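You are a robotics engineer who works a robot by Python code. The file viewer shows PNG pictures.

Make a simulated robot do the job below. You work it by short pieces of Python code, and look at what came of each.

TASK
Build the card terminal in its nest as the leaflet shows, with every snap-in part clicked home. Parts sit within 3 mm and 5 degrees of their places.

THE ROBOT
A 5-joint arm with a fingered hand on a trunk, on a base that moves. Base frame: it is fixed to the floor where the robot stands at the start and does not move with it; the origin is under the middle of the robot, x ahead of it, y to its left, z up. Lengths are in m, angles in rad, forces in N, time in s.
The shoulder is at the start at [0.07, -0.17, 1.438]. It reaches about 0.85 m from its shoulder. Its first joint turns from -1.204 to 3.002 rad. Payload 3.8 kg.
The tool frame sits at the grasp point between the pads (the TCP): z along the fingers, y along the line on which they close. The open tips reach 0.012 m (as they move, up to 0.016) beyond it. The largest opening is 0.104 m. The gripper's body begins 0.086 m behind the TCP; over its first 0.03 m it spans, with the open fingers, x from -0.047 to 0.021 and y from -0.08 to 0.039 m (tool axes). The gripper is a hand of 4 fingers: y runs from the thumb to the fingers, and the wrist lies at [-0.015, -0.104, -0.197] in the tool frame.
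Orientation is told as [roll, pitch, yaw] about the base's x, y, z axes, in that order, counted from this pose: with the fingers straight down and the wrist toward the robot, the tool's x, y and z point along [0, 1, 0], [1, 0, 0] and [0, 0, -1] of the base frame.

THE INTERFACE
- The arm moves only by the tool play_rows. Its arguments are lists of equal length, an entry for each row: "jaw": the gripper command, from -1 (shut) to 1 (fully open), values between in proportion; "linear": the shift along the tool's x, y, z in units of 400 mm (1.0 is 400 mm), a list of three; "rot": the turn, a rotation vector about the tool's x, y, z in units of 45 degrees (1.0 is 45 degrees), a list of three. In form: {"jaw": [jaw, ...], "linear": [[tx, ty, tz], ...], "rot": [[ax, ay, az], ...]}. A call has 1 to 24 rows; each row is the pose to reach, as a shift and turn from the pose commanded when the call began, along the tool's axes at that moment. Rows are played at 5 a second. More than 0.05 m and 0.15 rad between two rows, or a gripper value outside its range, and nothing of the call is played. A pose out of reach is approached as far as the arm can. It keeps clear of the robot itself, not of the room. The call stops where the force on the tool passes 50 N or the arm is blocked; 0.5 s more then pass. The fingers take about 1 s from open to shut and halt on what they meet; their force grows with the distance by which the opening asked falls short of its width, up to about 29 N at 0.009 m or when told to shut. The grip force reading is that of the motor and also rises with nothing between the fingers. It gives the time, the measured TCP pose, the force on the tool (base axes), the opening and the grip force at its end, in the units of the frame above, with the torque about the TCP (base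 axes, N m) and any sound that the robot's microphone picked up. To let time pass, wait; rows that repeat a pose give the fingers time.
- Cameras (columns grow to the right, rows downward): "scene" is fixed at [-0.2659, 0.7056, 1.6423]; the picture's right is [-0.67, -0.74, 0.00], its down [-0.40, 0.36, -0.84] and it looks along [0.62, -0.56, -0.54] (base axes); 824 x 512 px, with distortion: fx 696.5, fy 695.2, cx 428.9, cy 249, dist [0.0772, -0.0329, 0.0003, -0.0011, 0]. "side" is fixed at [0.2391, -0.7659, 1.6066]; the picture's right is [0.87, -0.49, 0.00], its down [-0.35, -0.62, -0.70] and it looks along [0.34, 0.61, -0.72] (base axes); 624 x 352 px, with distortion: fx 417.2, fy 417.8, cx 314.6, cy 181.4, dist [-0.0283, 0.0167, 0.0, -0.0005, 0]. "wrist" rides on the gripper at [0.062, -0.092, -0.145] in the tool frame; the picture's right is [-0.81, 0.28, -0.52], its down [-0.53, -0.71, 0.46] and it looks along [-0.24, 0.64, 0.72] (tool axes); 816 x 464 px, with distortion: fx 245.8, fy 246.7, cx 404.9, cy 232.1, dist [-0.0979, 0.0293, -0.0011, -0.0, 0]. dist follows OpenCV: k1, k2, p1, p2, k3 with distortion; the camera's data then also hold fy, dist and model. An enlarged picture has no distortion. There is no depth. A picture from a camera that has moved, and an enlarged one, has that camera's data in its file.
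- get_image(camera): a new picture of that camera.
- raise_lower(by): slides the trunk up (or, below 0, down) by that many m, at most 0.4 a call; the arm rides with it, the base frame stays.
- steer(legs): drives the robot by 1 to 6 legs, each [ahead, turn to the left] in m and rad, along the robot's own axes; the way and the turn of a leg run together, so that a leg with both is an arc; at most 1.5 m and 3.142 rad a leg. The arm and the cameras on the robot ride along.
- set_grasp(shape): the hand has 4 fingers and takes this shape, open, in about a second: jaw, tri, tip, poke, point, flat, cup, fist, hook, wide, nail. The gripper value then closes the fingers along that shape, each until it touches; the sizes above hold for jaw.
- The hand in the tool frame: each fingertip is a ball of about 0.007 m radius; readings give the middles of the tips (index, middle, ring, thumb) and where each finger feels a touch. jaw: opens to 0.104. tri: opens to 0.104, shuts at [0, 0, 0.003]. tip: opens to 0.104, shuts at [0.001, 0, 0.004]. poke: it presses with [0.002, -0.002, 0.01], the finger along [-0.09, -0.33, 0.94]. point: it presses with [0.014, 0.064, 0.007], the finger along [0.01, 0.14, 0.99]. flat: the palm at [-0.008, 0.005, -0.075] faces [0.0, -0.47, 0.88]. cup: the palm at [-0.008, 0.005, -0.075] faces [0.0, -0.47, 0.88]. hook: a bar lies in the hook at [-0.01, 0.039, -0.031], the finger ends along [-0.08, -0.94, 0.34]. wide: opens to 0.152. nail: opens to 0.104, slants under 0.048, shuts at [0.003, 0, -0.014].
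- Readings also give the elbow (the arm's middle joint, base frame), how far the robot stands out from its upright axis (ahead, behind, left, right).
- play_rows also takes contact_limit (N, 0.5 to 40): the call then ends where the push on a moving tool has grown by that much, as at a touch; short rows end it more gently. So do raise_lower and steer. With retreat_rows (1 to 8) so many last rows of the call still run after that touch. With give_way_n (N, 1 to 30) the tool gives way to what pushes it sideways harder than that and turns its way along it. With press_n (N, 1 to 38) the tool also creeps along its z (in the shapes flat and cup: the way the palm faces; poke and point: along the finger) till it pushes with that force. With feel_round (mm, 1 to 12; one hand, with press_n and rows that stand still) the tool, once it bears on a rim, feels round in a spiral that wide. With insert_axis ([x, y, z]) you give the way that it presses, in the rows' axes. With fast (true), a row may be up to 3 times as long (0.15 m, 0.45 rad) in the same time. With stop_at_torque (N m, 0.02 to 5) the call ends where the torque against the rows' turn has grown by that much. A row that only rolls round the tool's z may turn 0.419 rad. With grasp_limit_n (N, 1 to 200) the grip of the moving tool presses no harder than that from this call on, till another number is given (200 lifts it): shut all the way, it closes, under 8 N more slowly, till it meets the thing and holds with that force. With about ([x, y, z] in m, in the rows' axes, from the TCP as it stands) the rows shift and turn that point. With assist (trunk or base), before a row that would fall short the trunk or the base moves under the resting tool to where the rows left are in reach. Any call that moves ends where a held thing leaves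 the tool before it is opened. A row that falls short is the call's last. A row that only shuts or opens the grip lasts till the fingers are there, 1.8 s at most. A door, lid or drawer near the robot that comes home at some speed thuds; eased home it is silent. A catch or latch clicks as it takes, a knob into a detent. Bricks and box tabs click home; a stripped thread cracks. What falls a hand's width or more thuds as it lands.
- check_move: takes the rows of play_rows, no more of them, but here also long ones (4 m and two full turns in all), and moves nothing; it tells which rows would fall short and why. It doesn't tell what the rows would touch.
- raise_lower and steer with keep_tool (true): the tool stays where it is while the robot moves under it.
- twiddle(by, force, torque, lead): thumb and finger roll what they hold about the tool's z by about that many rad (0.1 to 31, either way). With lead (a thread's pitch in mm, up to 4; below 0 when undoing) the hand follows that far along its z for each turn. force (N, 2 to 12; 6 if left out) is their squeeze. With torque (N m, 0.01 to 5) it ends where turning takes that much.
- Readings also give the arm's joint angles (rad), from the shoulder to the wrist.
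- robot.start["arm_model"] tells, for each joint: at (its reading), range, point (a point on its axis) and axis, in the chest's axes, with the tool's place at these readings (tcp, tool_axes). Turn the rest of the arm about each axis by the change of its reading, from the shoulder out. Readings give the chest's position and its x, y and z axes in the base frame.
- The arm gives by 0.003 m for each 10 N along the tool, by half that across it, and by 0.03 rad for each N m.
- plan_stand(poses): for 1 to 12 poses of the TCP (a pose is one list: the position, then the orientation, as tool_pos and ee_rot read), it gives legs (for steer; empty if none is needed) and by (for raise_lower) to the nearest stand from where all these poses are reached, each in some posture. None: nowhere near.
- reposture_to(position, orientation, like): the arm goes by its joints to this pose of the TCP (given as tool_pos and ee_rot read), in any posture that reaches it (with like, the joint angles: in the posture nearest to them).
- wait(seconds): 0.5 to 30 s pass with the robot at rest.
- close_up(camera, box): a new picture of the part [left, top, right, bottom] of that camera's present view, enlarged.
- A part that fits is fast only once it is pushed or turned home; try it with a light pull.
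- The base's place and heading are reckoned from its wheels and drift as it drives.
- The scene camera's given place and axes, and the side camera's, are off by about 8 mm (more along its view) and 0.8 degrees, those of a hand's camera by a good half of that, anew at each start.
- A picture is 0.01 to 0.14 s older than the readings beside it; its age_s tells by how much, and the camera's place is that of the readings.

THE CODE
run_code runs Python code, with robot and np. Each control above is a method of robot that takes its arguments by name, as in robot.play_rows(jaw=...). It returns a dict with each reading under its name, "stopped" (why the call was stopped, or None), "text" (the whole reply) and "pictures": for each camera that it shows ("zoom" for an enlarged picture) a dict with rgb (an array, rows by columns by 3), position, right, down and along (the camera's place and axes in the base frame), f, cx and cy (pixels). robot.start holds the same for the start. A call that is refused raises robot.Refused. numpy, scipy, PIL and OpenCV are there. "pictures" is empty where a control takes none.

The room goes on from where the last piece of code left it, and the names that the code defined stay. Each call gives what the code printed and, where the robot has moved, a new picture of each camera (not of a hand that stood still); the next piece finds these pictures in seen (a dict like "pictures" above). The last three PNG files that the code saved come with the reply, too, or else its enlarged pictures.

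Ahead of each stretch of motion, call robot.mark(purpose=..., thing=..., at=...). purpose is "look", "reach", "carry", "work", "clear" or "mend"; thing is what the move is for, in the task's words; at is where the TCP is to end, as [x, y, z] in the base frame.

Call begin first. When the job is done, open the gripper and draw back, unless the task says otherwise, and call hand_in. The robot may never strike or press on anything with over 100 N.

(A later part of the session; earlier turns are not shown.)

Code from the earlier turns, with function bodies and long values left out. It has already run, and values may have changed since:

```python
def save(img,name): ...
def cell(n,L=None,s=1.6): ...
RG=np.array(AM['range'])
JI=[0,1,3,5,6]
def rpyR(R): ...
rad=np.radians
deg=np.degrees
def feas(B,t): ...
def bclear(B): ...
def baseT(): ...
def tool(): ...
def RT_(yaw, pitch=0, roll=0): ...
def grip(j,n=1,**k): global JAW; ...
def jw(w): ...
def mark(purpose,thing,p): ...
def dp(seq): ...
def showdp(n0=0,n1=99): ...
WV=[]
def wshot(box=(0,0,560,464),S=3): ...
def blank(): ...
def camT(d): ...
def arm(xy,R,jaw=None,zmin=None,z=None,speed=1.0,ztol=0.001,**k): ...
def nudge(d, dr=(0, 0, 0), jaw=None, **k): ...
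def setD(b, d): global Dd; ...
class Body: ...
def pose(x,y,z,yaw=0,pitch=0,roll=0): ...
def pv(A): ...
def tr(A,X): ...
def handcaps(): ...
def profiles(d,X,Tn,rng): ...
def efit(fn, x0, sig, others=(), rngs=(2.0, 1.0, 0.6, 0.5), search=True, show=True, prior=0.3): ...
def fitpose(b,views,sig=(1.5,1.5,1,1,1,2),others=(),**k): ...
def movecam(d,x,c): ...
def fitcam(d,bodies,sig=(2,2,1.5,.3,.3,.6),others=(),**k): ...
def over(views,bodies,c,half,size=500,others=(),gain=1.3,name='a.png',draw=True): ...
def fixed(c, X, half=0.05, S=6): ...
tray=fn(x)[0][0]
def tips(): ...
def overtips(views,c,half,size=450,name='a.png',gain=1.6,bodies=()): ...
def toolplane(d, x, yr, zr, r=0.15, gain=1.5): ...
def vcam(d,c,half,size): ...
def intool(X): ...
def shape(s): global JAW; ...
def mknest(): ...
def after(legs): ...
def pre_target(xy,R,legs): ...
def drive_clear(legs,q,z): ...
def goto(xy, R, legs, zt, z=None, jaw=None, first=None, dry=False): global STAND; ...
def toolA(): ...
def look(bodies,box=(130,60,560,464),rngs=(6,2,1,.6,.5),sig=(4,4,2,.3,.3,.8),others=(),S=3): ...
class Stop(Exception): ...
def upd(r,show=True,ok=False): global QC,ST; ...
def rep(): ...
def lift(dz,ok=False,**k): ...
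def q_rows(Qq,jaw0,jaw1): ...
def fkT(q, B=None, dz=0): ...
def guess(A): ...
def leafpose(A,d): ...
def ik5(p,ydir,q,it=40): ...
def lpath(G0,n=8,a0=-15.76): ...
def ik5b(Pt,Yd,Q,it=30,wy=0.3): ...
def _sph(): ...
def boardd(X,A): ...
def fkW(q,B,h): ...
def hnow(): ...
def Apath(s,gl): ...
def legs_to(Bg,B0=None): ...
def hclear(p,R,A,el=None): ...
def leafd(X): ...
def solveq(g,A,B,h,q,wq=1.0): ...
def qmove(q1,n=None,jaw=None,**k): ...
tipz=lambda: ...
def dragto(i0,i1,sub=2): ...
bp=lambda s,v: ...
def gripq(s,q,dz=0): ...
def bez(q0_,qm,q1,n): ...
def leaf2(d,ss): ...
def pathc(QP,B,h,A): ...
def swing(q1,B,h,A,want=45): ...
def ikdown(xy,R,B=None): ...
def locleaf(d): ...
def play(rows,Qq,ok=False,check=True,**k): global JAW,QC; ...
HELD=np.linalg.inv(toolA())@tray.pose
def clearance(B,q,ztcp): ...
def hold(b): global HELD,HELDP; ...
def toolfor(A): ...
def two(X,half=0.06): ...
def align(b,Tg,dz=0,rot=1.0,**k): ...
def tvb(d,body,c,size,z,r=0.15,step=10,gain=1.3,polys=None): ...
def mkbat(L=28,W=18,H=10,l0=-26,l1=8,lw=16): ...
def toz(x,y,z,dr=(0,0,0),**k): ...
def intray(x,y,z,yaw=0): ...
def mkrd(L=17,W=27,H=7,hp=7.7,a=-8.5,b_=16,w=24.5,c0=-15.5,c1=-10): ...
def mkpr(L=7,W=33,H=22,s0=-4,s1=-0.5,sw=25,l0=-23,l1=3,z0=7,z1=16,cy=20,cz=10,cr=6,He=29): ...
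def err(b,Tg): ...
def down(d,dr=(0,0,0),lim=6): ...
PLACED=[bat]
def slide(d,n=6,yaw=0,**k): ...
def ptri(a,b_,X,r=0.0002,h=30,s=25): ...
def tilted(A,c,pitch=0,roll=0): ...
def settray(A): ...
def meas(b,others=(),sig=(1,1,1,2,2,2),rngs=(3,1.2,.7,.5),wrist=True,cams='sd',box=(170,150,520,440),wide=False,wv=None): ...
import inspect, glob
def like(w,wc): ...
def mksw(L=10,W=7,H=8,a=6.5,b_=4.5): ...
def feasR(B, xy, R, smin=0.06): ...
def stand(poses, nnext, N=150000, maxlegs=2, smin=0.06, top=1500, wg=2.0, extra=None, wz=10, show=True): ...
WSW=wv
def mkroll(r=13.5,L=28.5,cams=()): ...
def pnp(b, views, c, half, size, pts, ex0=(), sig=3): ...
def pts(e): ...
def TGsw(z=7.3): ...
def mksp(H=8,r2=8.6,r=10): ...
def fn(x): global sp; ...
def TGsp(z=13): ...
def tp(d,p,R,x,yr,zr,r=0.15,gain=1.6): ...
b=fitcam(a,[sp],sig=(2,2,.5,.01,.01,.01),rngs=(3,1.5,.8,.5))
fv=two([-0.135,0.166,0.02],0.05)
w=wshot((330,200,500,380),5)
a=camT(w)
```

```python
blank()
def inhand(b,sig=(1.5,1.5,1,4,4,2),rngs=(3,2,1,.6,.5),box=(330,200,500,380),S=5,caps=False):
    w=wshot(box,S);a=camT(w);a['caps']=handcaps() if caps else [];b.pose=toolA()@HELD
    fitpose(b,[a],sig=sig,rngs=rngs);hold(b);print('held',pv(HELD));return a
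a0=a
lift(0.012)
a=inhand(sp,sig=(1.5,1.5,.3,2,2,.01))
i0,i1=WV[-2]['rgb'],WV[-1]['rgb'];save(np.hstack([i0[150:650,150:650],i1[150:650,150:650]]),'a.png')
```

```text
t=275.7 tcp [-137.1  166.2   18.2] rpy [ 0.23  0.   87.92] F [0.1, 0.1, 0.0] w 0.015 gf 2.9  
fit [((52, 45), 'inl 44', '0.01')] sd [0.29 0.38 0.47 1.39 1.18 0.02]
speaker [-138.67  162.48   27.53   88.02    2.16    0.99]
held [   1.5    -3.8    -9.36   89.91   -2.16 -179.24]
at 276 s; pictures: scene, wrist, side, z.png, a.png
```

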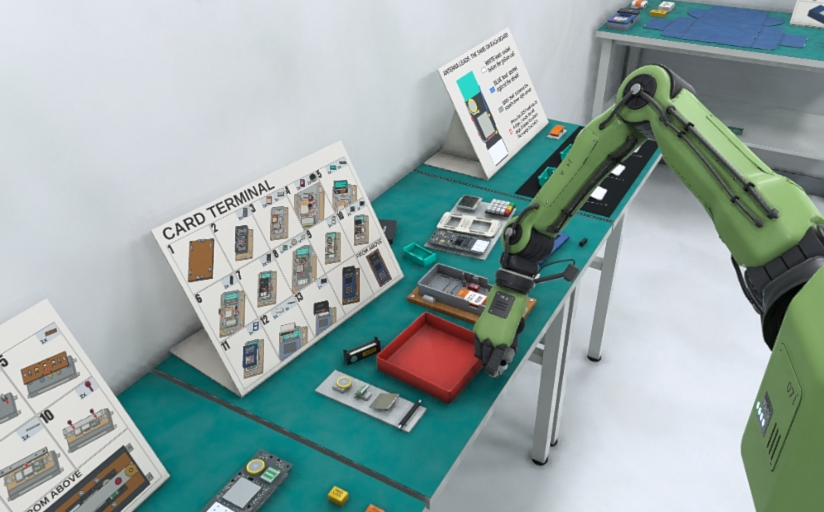

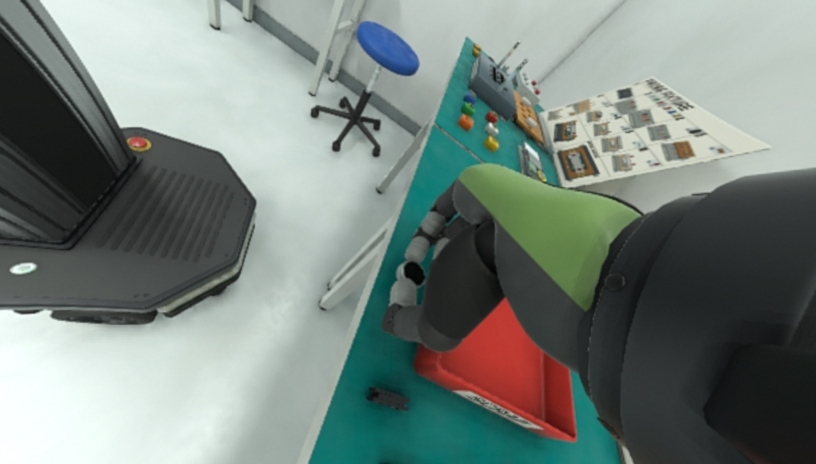

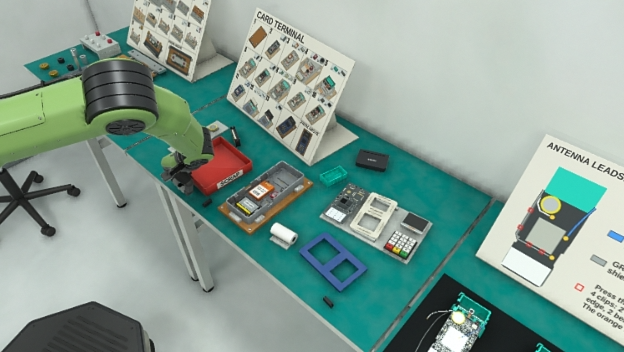

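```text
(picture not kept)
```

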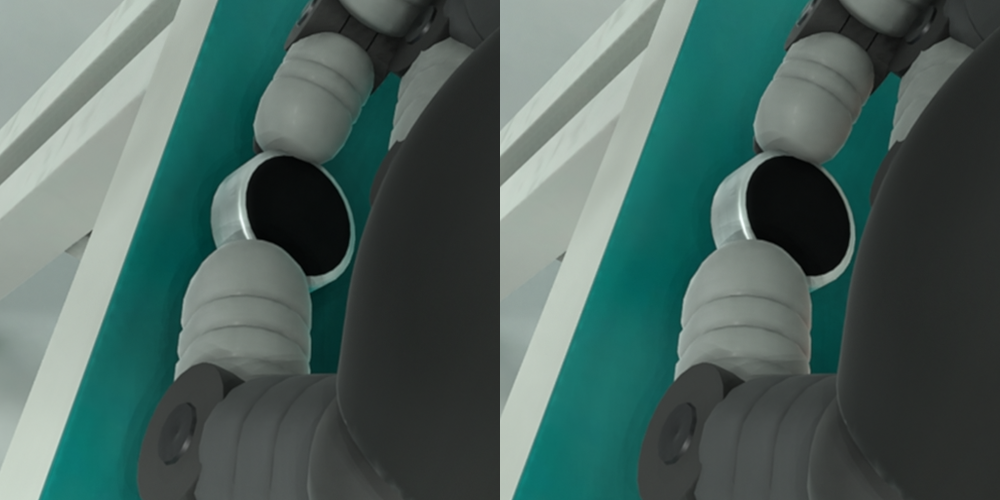

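```python
blank()
HELD=pose(1.2,-2.5,-9.4,90,0,180)
p,R=toolfor(TGsp(13.5));print(p,deg(rpyR(R)))
arm(p[:2],R,zmin=0.040,z=p[2]+0.014)
sp.pose=toolA()@HELD
vs=meas(sp,sig=(2,2,2,4,4,.01),rngs=(4,2,1,.6,.5));print(err(sp,TGsp()));hold(sp);print(pv(HELD));print(tr(np.linalg.inv(tray.pose),tips()).round(1))
over(vs,[sp],sp.pose[:3,3]+[0,0,0],55,size=520)
```

```text
[-0.0238 -0.023   0.0141] [-0.0678  0.0678  0.0768]
t=281.4 tcp [-24.2 -23.5  27.8] rpy [-0.11 -0.06  0.2 ] F [-0.4, 0.0, 0.2] w 0.015 gf 3.2  
tray [ 0.67  0.22  9.98  0.06  0.08 -0.06]
fit [((665, 626), 'inl 601', '0.04')] sd [0.03 0.03 0.08 0.09 0.04 0.03]
cam moved [0.68 2.01 0.25 0.01 0.04 0.02]
tcp moved by [0.68 2.01 0.25] turn [0.01 0.04 0.02]
fit [((22, 22), 'inl 22', '0.06'), ((31, 31), 'inl 30', '0.06'), ((36, 33), 'inl 31', '0.05')] sd [0.22 0.13 0.1  0.68 1.13 0.02]
speaker [-24.51 -23.56  35.67   0.22   1.47   1.16]
in shell [-25.24 -23.78  25.62   0.15   1.4    1.22]
[ 1.78 -1.76 12.62  1.22  1.4   0.14]
[  -2.13   -0.95   -7.66   90.     -1.53 -178.73]
[[-10.4 -19.3  32.4]
 [-28.8 -30.5  72.7]
 [-30.6 -47.1  79.3]
 [-41.5 -18.6  32.7]]
at 281 s; pictures: scene, wrist, side, z.png, a.png
```

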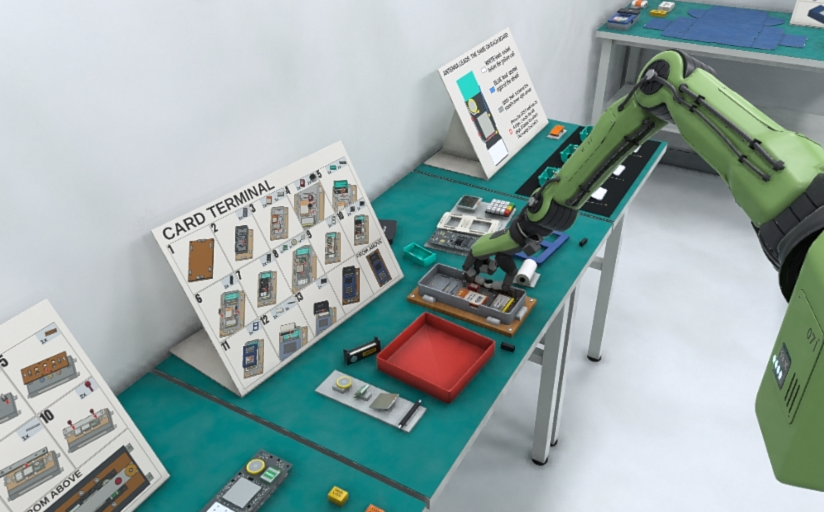

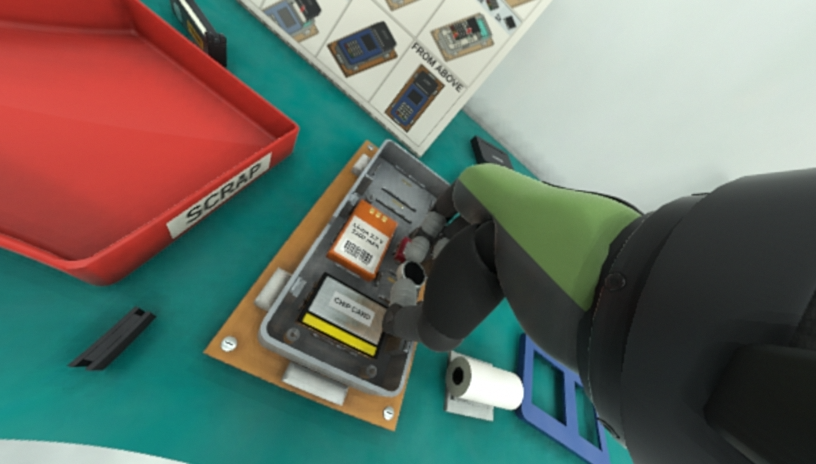

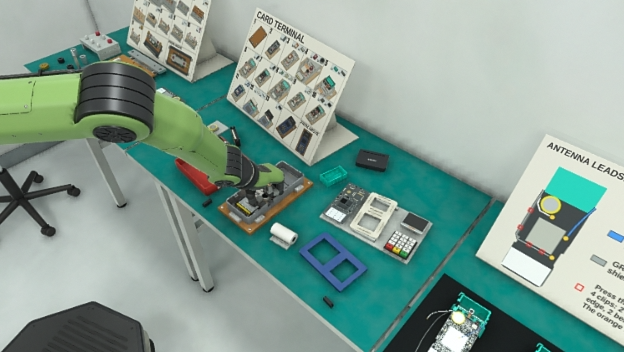

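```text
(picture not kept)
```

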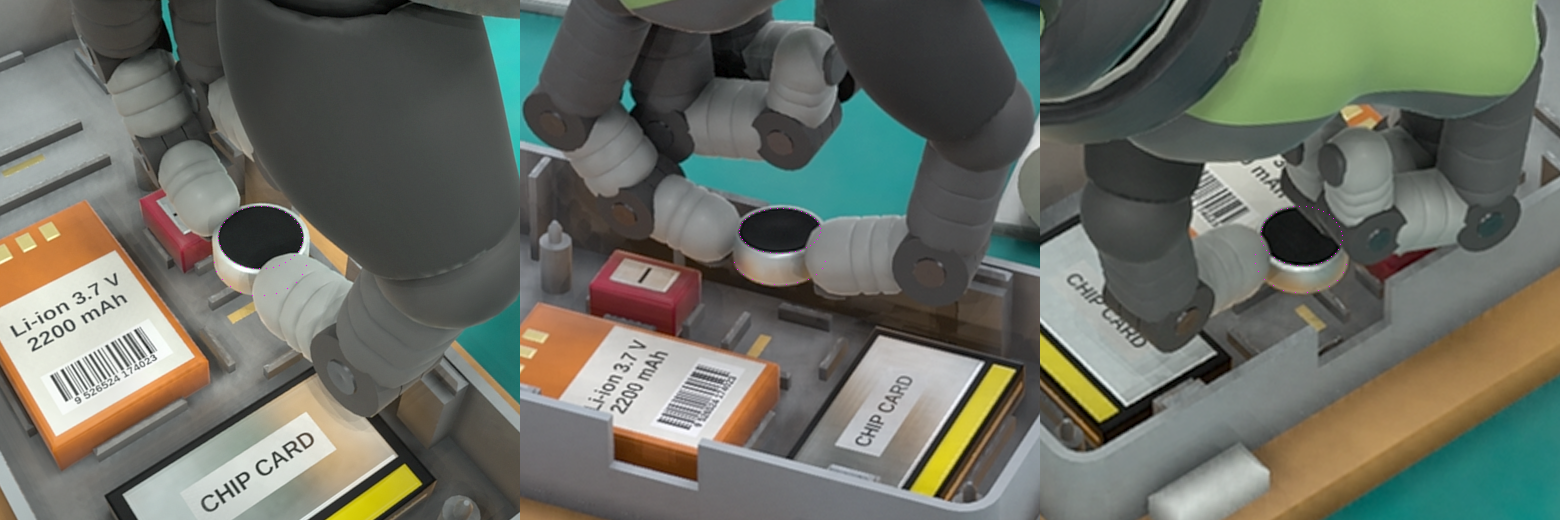

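```python
blank()
down([-1.8,1.8,-12],lim=1.5)
sp.pose=toolA()@HELD
vs=meas(sp,sig=(1.5,1.5,1.5,2,2,.01),rngs=(3,1.5,1,.6,.5));print(err(sp,TGsp()));hold(sp);print(pv(HELD));print(tr(np.linalg.inv(tray.pose),tips()).round(1))
over(vs,[sp],sp.pose[:3,3]+[0,0,0],35,size=520)
```

```text
t=283.5 tcp [-23.8 -19.   16.2] rpy [-0.23 -0.06  0.22] F [-0.9, 0.9, 0.3] w 0.015 gf 2.4  
tray [ 0.66  0.22  9.99  0.06  0.08 -0.06]
fit [((655, 627), 'inl 555', '0.04')] sd [0.03 0.03 0.1  0.09 0.05 0.03]
cam moved [-1.01 -0.98  0.49 -0.01  0.1  -0.08]
tcp moved by [-1.01 -0.98  0.49] turn [-0.01  0.1  -0.08]
fit [((22, 22), 'inl 22', '0.02'), ((35, 35), 'inl 35', '0.04'), ((42, 37), 'inl 29', '0.07')] sd [0.15 0.13 0.1  0.67 0.95 0.02]
speaker [-26.36 -22.04  25.37   0.22   1.55   1.27]
in shell [-27.06 -22.25  15.32   0.16   1.47   1.33]
[-0.06 -0.24  2.32  1.33  1.47  0.14]
[  -2.09   -1.51   -8.66   89.92   -1.6  -178.5 ]
[[-11.7 -17.8  21.1]
 [-30.1 -28.9  61.4]
 [-31.9 -45.5  68. ]
 [-42.8 -17.1  21.4]]
at 284 s; pictures: scene, wrist, side, z.png, a.png
```

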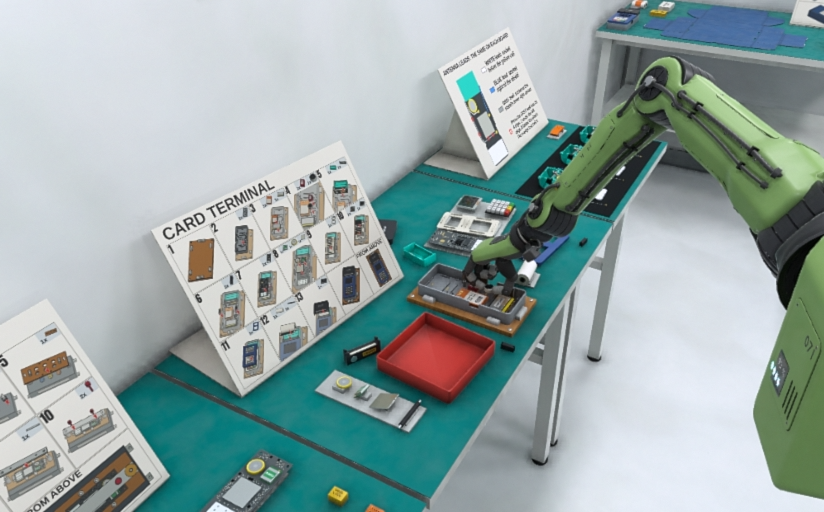

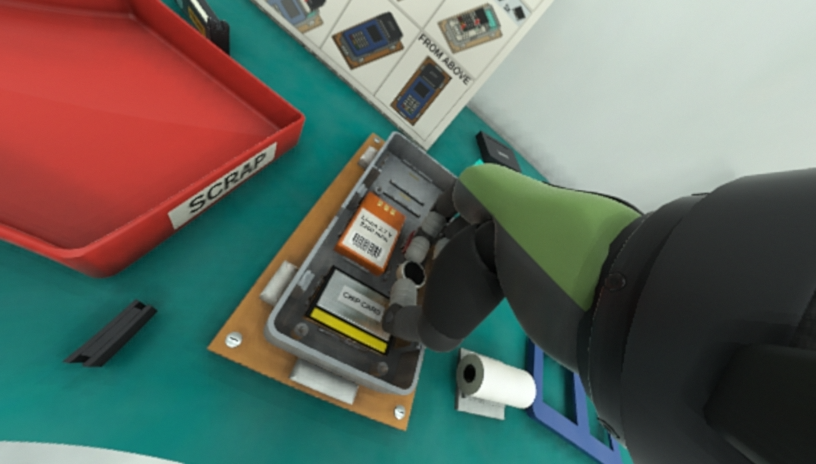

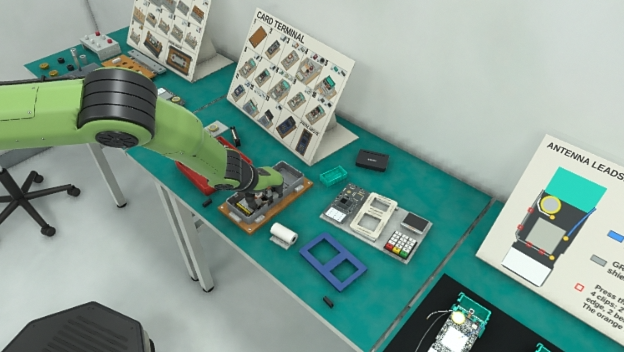

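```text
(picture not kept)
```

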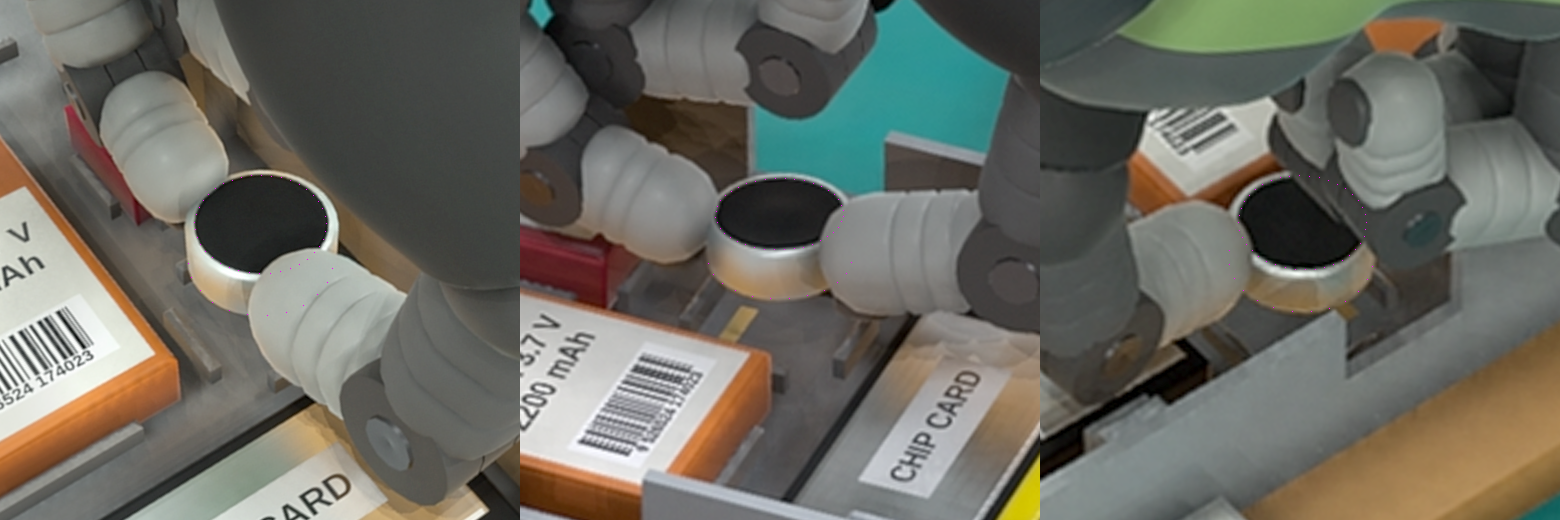

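```python
blank()
lift(-0.0022,ok=True,contact_limit=1.5)
mark('clear','speaker',tool()[0])
grip(jw(0.027),2);hold(None)
sp.pose=intray(-27,-22,3.6)
vs=meas(None)
over(vs,[sp],sp.pose[:3,3]+[0,0,8],35,size=520);print(tr(np.linalg.inv(tray.pose),tips()).round(1))
```

```text
t=284.1 tcp [-25.4 -21.   15.5] rpy [-0.23  0.11  0.14] F [0.1, 0.1, 0.0] w 0.015 gf 2.8  
t=285.4 tcp [-25.5 -21.   15.7] rpy [-0.23  0.06  0.14] F [-1.7, 0.1, 0.4] w 0.0273 gf 0.1  {'mean force': [-0.09, 0.0, 0.27]}
tray [ 0.66  0.23  9.99  0.06  0.08 -0.06]
fit [((643, 616), 'inl 565', '0.03')] sd [0.03 0.03 0.09 0.09 0.04 0.03]
cam moved [ 0.44 -0.35 -0.16 -0.04  0.01 -0.08]
tcp moved by [ 0.44 -0.35 -0.16] turn [-0.04  0.01 -0.08]
[[ -4.2 -19.6  19.3]
 [-29.7 -31.1  54.3]
 [-33.1 -46.7  63.4]
 [-48.1 -18.9  20.1]]
at 285 s; pictures: scene, wrist, side, z.png, a.png
```

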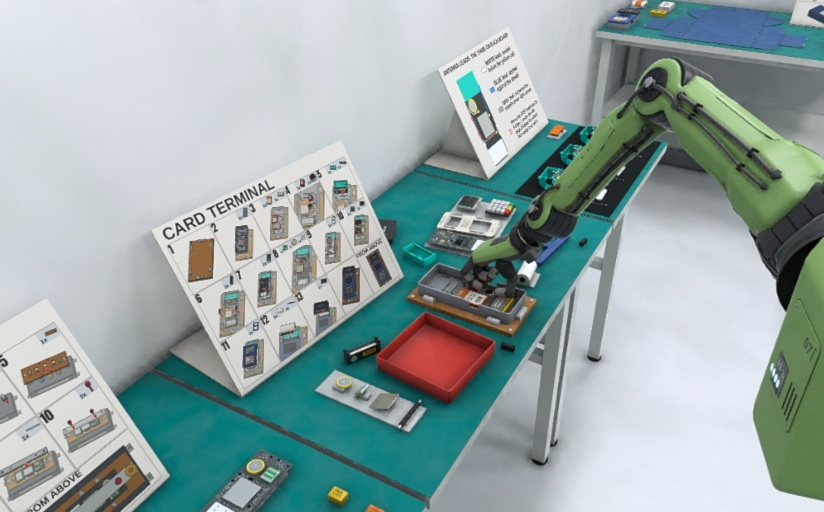

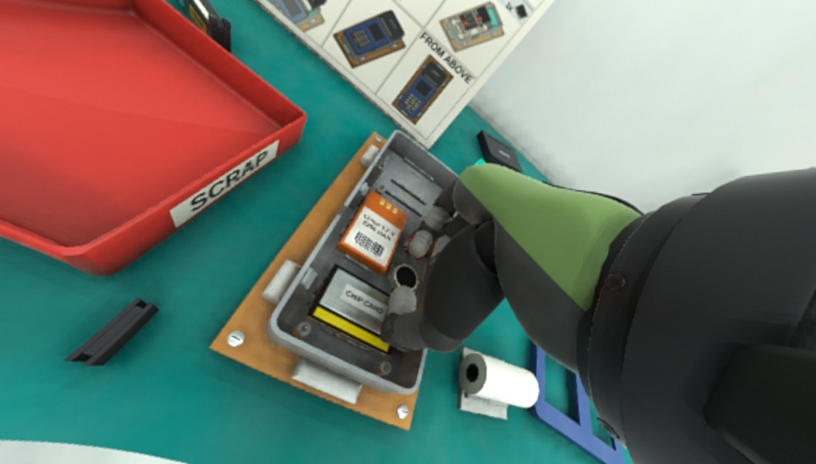

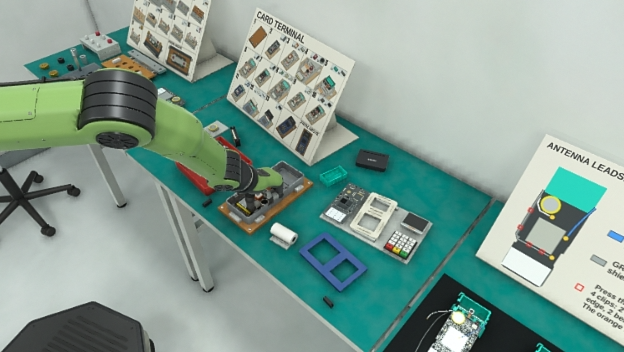

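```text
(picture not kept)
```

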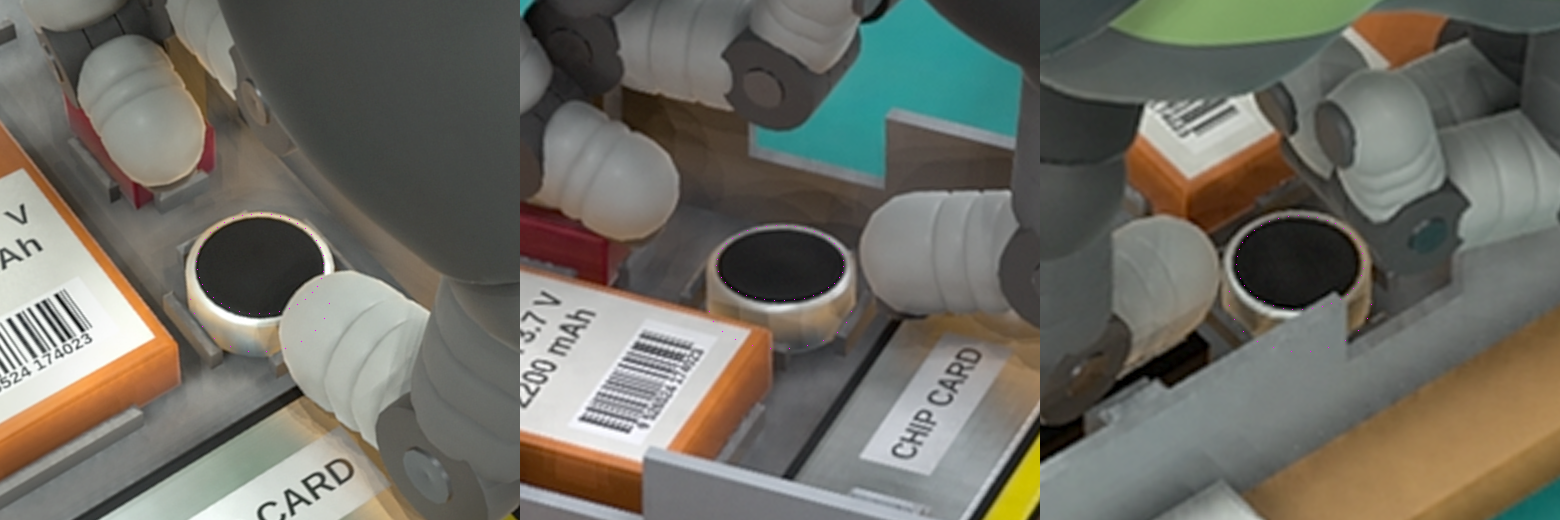

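```python
blank()
lift(0.031)
shape('tip')
mark('work','speaker',np.array([-0.0255,-0.0225,0.032]))
p=tool()[0]*1e3
nudge([-25.3-p[0],-22.8-p[1],0],jaw=-1)
if ST['gripper_width']>0.003: grip(-1,1)
print(tr(np.linalg.inv(tray.pose),tips()).round(1))
r=lift(-0.022,ok=True,contact_limit=8)
print(tr(np.linalg.inv(tray.pose),tips()).round(1))
vs=meas(None)
over(vs,[sp],sp.pose[:3,3]+[0,0,8],35,size=520)
```

```text
t=286.4 tcp [-25.  -22.9  42.2] rpy [-0.17 -0.11  0.18] F [-0.2, 0.0, 1.1] w 0.0281 gf 0.0  
t=287.4 tcp [-24.9 -22.7  42.6] rpy [-0.17 -0.11  0.18] F [0.2, 0.4, -0.2] w 0.1005 gf 0.0  
[[0.0004, 0.0569, 0.0033], [-0.0087, -0.0041, -0.0467], [-0.0247, -0.0063, -0.0557], [0.0014, -0.0576, 0.0025]]
t=291.1 tcp [-24.9 -22.7  42.6] rpy [-0.17 -0.11  0.18] F [-0.3, 0.3, -0.4] w 0.0 gf 4.3  
[[-23.2 -20.7  27.7]
 [-29.9 -31.5  79.3]
 [-32.3 -48.   87. ]
 [-35.  -22.9  29.1]]
>> ['heard: snap']
t=293.1 tcp [-24.8 -21.2  31.5] rpy [-0.17  0.    0.18] F [0.1, -0.1, 2.1] w 0.0 gf 5.1 the force on the tool changed by as much as was asked; the commanded pose is now the measured one {'heard': 'snap'}
[[-24.6 -19.2  17.6]
 [-29.1 -29.3  78.8]
 [-30.6 -46.7  86.2]
 [-33.6 -21.2  18.4]]
tray [ 0.66  0.22  9.97  0.07  0.08 -0.06]
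fit [((737, 703), 'inl 687', '0.03')] sd [0.03 0.03 0.07 0.08 0.04 0.02]
cam moved [ 0.86  0.93  1.08  0.06 -0.03  0.13]
tcp moved by [0.86 0.93 1.08] turn [ 0.06 -0.03  0.13]
at 293 s; pictures: scene, wrist, side, z.png, a.png
```

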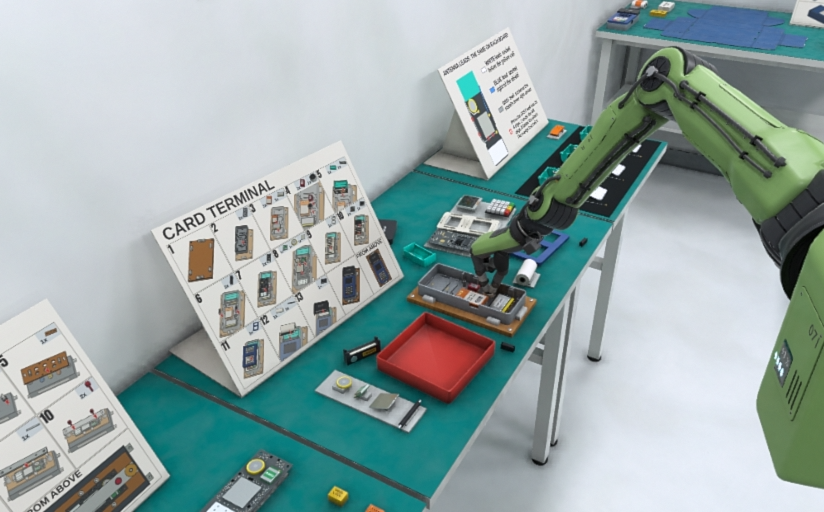

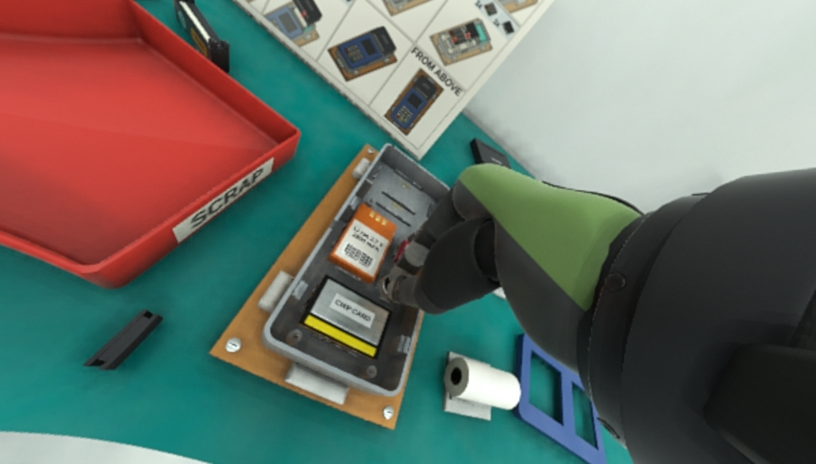

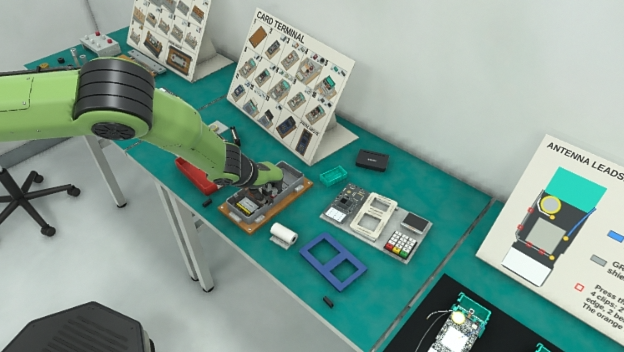

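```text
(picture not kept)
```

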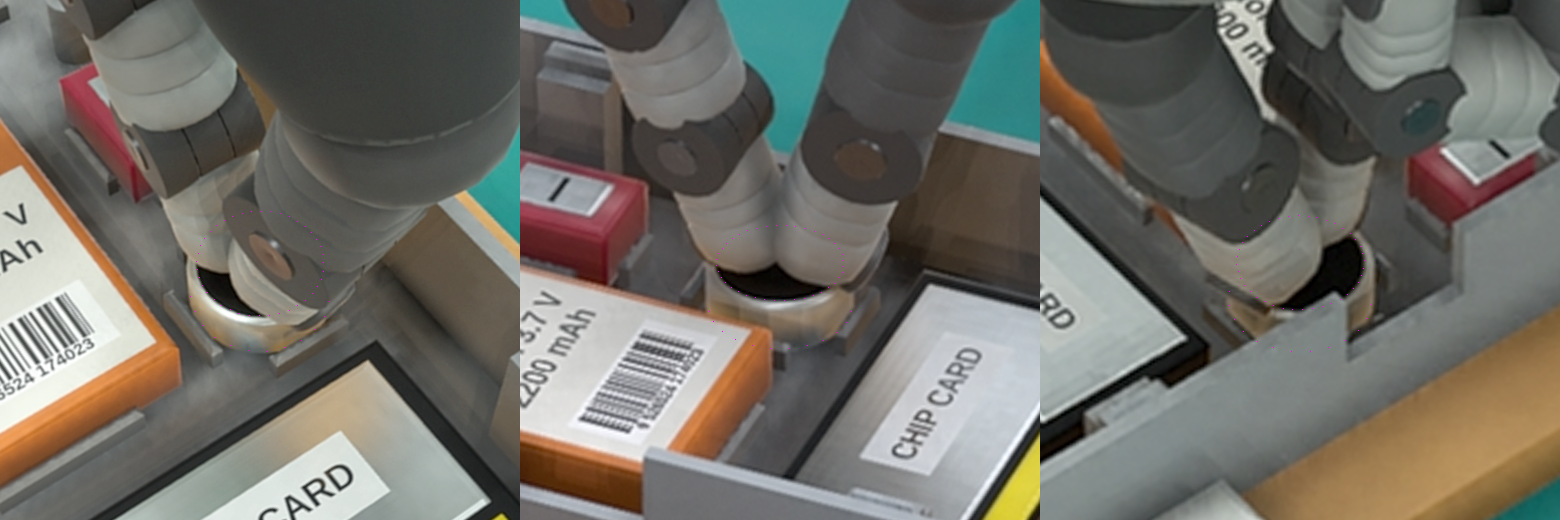

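```python
blank()
sp.pose=intray(-27,-22,3.4);PLACED.append(sp)
X=np.array([0.163,-0.08,0.01]);VCR=two(X,0.06)+[WSW]
over(VCR,[],X*1e3,48,size=560)
im=cell(5);print(type(im),getattr(im,'shape',None));save(im,'b.png')
```

```text
<class 'numpy.ndarray'> (944, 864, 3)
at 293 s; pictures: z.png, a.png, b.png
```

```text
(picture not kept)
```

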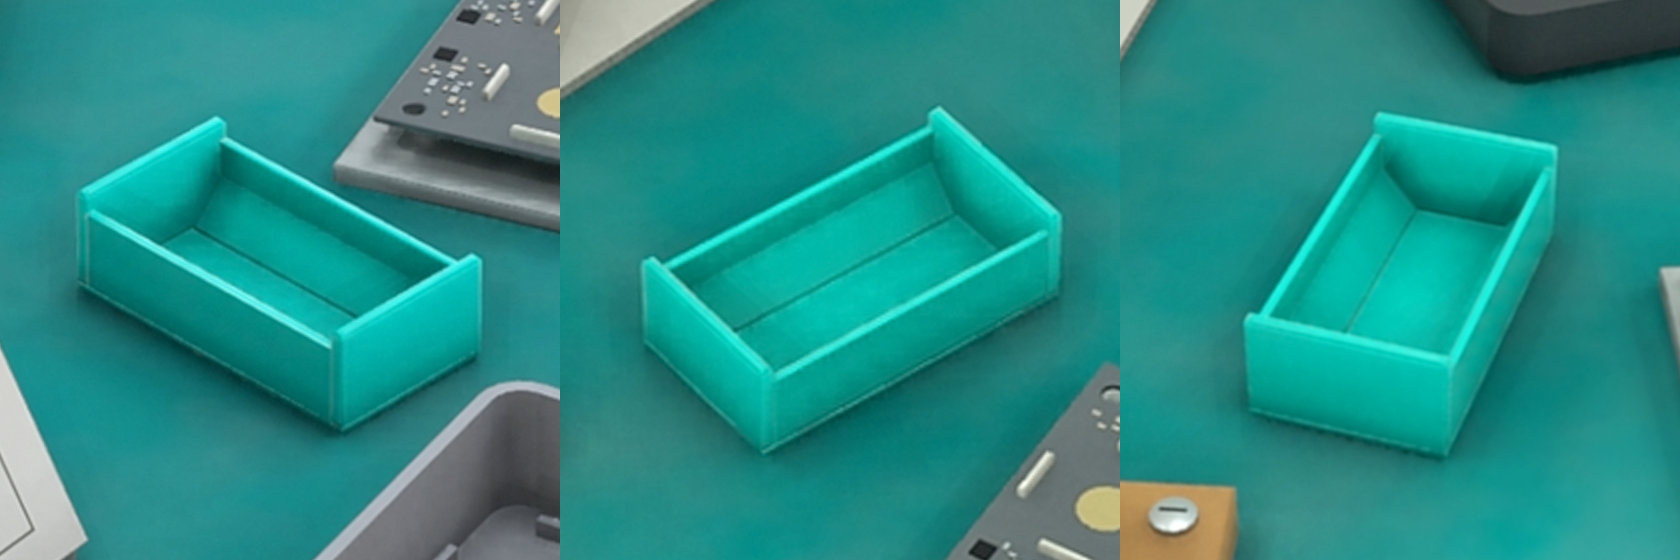

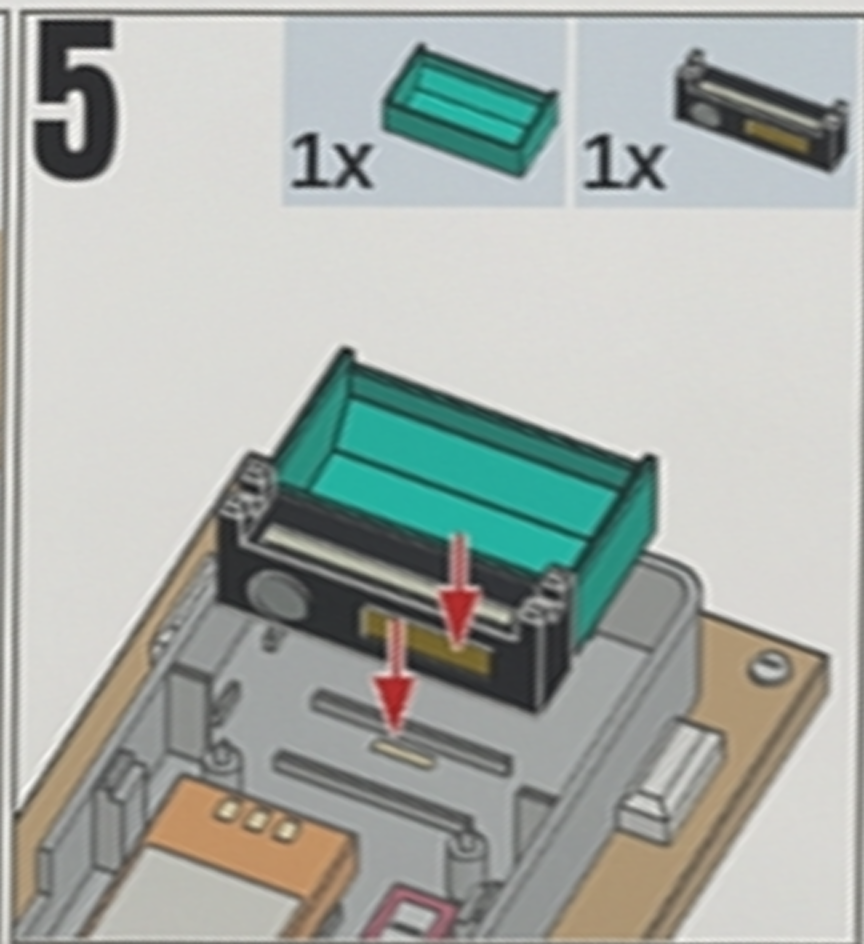

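```python
blank()
def mkcr(L=17,W=32,He=20,Hw=17,t=2.2,te=2.4):
    b=Body('cradle');b.rect(-L,L,-W,W,0.2,1)
    for s in(1,-1):
        y0,y1=sorted((s*W,s*(W-te)));b.rect(-L,L,y0,y1,He,0.5,'yY');b.occ(-L,L,y0,y1,0,He)
        for sx in(1,-1): b.seg((sx*L,s*W,1),(sx*L,s*W,He-1))
        x0,x1=sorted((s*L,s*(L-t)));b.rect(x0,x1,-W+te,W-te,Hw,1,'xX');b.occ(x0,x1,-W,W,0,Hw)
    b.occ(-L,L,-W,W,0,2);return b
def fn(x):
    global cr
    cr=mkcr(*x[3:]);cr.pose=pose(x[0],x[1],0,x[2]);return [cr],VCR
x=efit(fn,[163,-80,75,17,32,20,17,2.2,2.4],[3,3,3,.5,.7,2,2,.4,.4],rngs=(5,2.5,1.2,.7,.5));print(x.round(2));XCR=x
over(VCR,[cr],X*1e3,45,size=560)
ims=[tvb(v,tray,(68,0),(62,90),6.5,0.12) for v in (WSW,fixed('d',np.array([.07,0,.01]),.06))]
save(np.vstack(ims),'b.png')
```

```text
fit [((335, 323), 'inl 235', '0.07'), ((337, 334), 'inl 259', '0.08'), ((334, 331), 'inl 312', '0.04')] sd [0.08 0.03 0.08 0.04 0.05 0.09 0.04 0.05 0.08]
[164.71 -81.57  75.41  17.    31.63  20.05  16.89   1.7    1.76]
at 293 s; pictures: z.png, a.png, b.png
```

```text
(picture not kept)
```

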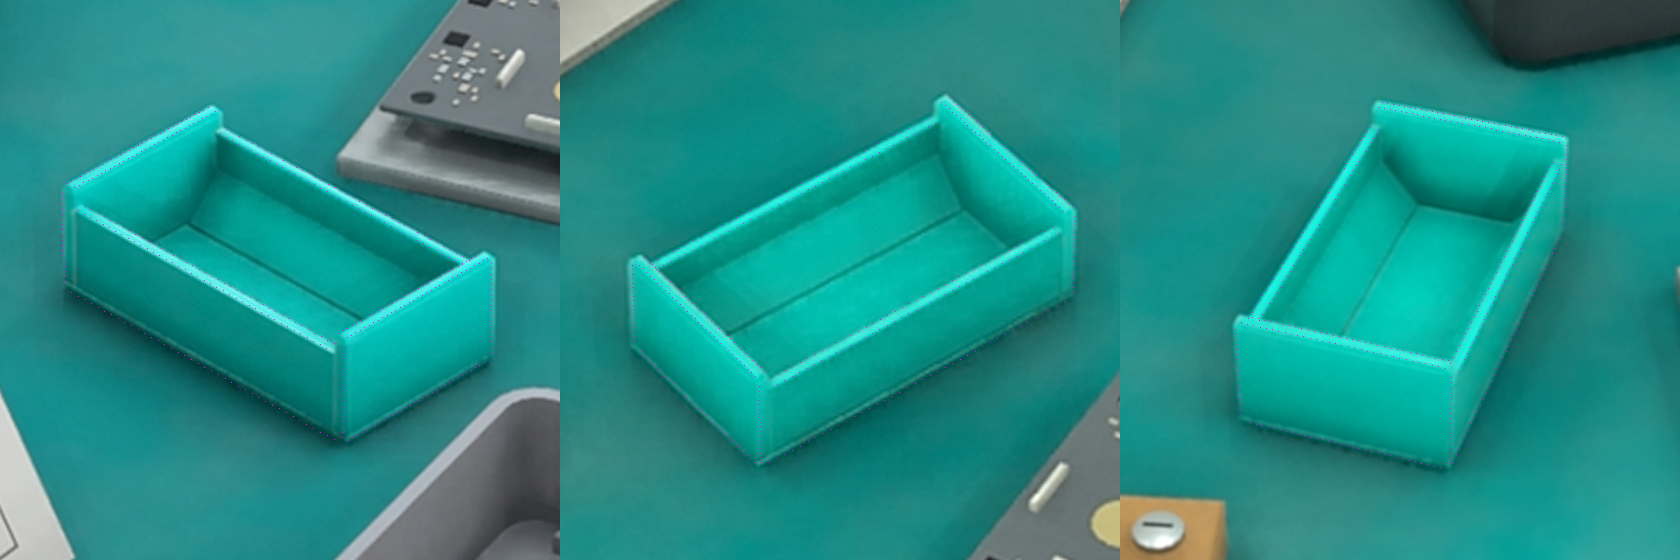

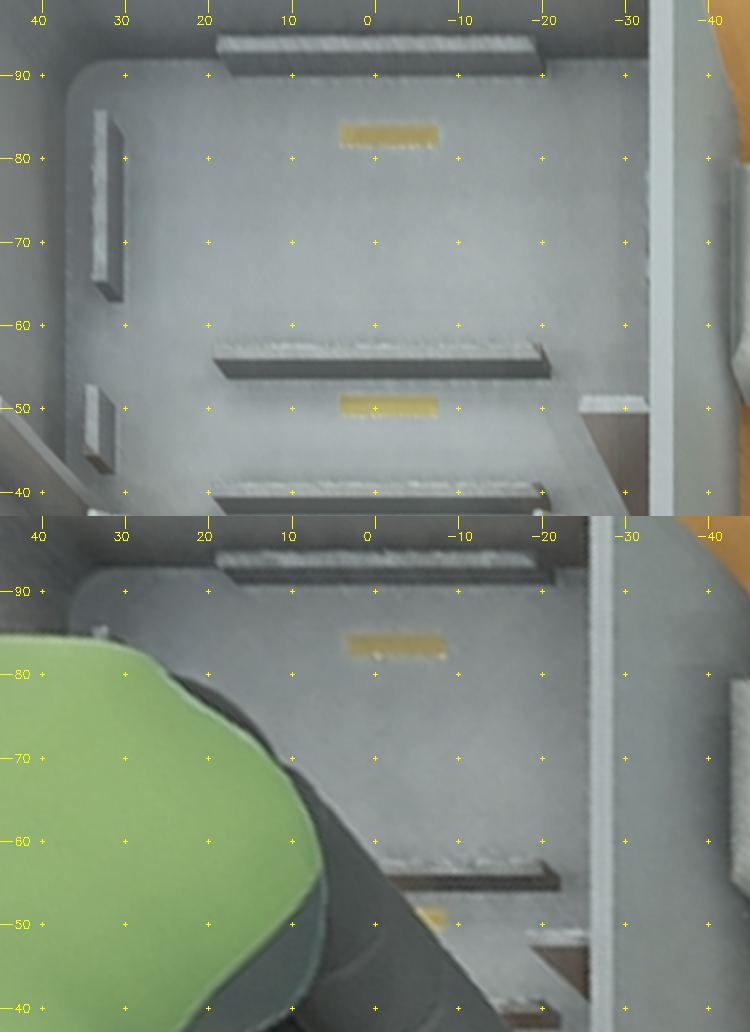

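```python
blank()
src='''
def onplane(vd,uv,A,axis,val):
    # pixel of a tile view -> point on the plane axis=val of the frame A (mm)
    o=np.array(vd['position'])*1e3;d=np.array(vd['along'])+(uv[0]-vd['cx'])/vd['f']*np.array(vd['right'])+(uv[1]-vd['cy'])/vd['f']*np.array(vd['down'])
    Ai=np.linalg.inv(A);o=tr(Ai,o[None])[0];d=Ai[:3,:3]@d;return (o+d*(val-o[axis])/d[axis]).round(1)
'''
open('lib18.py','w').write(src);exec(src)
vc=[vcam(d,X*1e3,45,560) for d in VCR]
print(onplane(vc[0],(218,165),cr.pose,1,-29.9),onplane(vc[0],(190,223),cr.pose,1,-29.9))
print(onplane(vc[2],(262,168),cr.pose,1,-29.9),onplane(vc[2],(297,206),cr.pose,1,-29.9),onplane(vc[2],(394,224),cr.pose,1,-29.9))
g=tr(cr.pose,np.array([[-16.15,0,0]]))[0];print(g)
legs=stand([(g[:2]/1e3,RT_(75.4)),((0.060,0),RT_(0))],12,maxlegs=2,wz=3)
goto(g[:2]/1e3,RT_(75.4),legs,0.07,dry=True)
```

```text
[-16.6 -29.9   9.3] [-10.1 -29.9   1. ]
[ 15.4 -29.9   7.5] [  9.  -29.9   0.8] [ -8.8 -29.9   1.2]
[160.6437 -97.2042   0.    ]
at 293 s; pictures: z.png
```

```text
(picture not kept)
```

```python
blank()
print(baseT(),deg(baseT()[2]))
for sm in(0.06,0.04):
    legs=stand([(g[:2]/1e3,RT_(75.4))],11,maxlegs=2,wz=3,smin=sm)
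G=np.array([[u,v,rad(h)] for u in np.arange(-.72,-.28,.01) for v in np.arange(-.3,.7,.01) for h in np.arange(-40,100,3)])
ok=bclear(G);a_=feas(G,(0.1606,-0.097,75.4))[0]&ok;b_=feas(G,(0.06,0,0))[0]&ok
print(a_.sum(),b_.sum(),(a_&b_).sum())
for nm,m in(('pick',a_),('place',b_)):
    print(nm,G[m].min(0).round(2),G[m].max(0).round(2),G[m].mean(0).round(2))
ok1=feasR(G[ok],g[:2]/1e3,RT_(75.4),0.04)[0];ok2=feasR(G[ok][ok1],(0.06,0),RT_(0),0.04)[0];H_=G[ok][ok1][ok2];print(len(H_));print(np.c_[H_[:,:2],deg(H_[:,2])][::max(1,len(H_)//25)].round(2))
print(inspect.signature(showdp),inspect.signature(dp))
```

```text
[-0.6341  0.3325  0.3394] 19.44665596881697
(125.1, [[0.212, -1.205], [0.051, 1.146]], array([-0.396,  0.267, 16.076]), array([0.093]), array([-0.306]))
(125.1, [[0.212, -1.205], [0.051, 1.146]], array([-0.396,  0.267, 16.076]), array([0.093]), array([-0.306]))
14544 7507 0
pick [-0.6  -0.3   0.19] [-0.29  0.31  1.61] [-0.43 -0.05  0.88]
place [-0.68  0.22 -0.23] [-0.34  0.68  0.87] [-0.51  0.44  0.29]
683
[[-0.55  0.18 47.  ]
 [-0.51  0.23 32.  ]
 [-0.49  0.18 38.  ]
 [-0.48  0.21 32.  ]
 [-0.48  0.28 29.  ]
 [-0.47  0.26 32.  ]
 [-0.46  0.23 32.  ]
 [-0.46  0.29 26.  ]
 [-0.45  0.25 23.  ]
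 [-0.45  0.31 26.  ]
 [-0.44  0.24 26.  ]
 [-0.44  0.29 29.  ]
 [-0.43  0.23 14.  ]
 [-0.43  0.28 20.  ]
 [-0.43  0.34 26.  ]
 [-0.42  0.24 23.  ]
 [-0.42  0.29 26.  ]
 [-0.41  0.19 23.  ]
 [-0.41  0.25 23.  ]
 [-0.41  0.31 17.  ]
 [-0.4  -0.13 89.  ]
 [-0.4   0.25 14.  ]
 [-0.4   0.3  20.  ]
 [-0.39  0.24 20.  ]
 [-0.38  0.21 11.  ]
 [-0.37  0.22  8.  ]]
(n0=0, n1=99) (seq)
at 293 s; pictures: z.png
```

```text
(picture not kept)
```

```python
blank()
o1,Q1,s1,z1=feasR(H_,g[:2]/1e3,RT_(75.4),0.04);o2,Q2,s2,z2=feasR(H_,(0.06,0),RT_(0),0.04)
mg=lambda Q:np.minimum(Q-RG[JI,0],RG[JI,1]-Q).min(1)
sc_=np.minimum(s1,s2)+0.05*np.minimum(0.3,np.minimum(mg(Q1),mg(Q2)))
for i in np.argsort(-sc_)[:14]: print(np.r_[H_[i,:2],deg(H_[i,2])].round(2),s1[i].round(3),s2[i].round(3),Q1[i].round(2),Q2[i].round(2),z1[i].round(2),z2[i].round(2))
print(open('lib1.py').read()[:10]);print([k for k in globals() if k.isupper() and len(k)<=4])
```

```text
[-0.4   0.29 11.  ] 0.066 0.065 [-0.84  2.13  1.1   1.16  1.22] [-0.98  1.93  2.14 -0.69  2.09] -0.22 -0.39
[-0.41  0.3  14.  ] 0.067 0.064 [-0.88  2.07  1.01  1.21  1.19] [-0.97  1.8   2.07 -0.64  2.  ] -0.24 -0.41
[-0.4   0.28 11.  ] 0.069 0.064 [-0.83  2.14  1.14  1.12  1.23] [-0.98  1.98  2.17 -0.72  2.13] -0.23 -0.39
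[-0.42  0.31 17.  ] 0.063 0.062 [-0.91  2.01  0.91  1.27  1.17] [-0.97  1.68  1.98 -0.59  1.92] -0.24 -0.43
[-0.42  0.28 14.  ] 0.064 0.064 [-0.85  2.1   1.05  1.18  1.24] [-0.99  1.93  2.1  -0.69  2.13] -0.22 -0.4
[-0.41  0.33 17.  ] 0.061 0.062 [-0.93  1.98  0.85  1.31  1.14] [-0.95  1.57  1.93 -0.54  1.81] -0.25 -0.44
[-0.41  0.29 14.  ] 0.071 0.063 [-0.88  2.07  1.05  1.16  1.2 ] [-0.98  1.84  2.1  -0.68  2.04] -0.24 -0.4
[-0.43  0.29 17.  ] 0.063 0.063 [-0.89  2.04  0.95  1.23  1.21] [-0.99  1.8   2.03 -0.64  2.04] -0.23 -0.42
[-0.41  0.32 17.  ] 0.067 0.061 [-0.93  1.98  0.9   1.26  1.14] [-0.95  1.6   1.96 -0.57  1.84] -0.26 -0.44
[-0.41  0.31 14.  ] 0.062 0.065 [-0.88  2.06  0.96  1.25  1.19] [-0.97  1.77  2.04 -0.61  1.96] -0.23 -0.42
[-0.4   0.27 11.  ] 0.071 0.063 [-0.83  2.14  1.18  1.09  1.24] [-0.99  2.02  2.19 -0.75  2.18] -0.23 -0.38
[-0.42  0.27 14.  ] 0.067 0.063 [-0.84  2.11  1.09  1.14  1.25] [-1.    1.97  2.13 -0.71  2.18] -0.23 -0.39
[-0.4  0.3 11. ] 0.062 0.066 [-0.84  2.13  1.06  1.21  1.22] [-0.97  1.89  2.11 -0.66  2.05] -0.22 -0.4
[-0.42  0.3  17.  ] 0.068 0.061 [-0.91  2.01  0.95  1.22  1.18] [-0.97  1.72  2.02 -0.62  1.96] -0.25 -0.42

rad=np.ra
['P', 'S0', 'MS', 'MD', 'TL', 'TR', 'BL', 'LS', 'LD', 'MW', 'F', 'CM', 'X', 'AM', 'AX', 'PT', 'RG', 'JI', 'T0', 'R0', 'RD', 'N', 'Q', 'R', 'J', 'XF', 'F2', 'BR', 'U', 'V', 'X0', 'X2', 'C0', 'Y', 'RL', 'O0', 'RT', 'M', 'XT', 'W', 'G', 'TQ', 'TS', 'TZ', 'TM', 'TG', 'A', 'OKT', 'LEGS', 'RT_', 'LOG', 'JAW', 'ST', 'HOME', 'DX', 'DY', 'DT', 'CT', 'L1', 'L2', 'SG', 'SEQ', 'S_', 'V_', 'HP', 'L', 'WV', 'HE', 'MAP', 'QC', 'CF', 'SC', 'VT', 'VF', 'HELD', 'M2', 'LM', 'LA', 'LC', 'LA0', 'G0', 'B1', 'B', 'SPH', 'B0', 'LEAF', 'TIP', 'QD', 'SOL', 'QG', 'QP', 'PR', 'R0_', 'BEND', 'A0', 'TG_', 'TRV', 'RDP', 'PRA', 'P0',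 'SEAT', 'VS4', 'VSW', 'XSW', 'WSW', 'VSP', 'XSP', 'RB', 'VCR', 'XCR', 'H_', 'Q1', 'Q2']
at 293 s; pictures: z.png
```

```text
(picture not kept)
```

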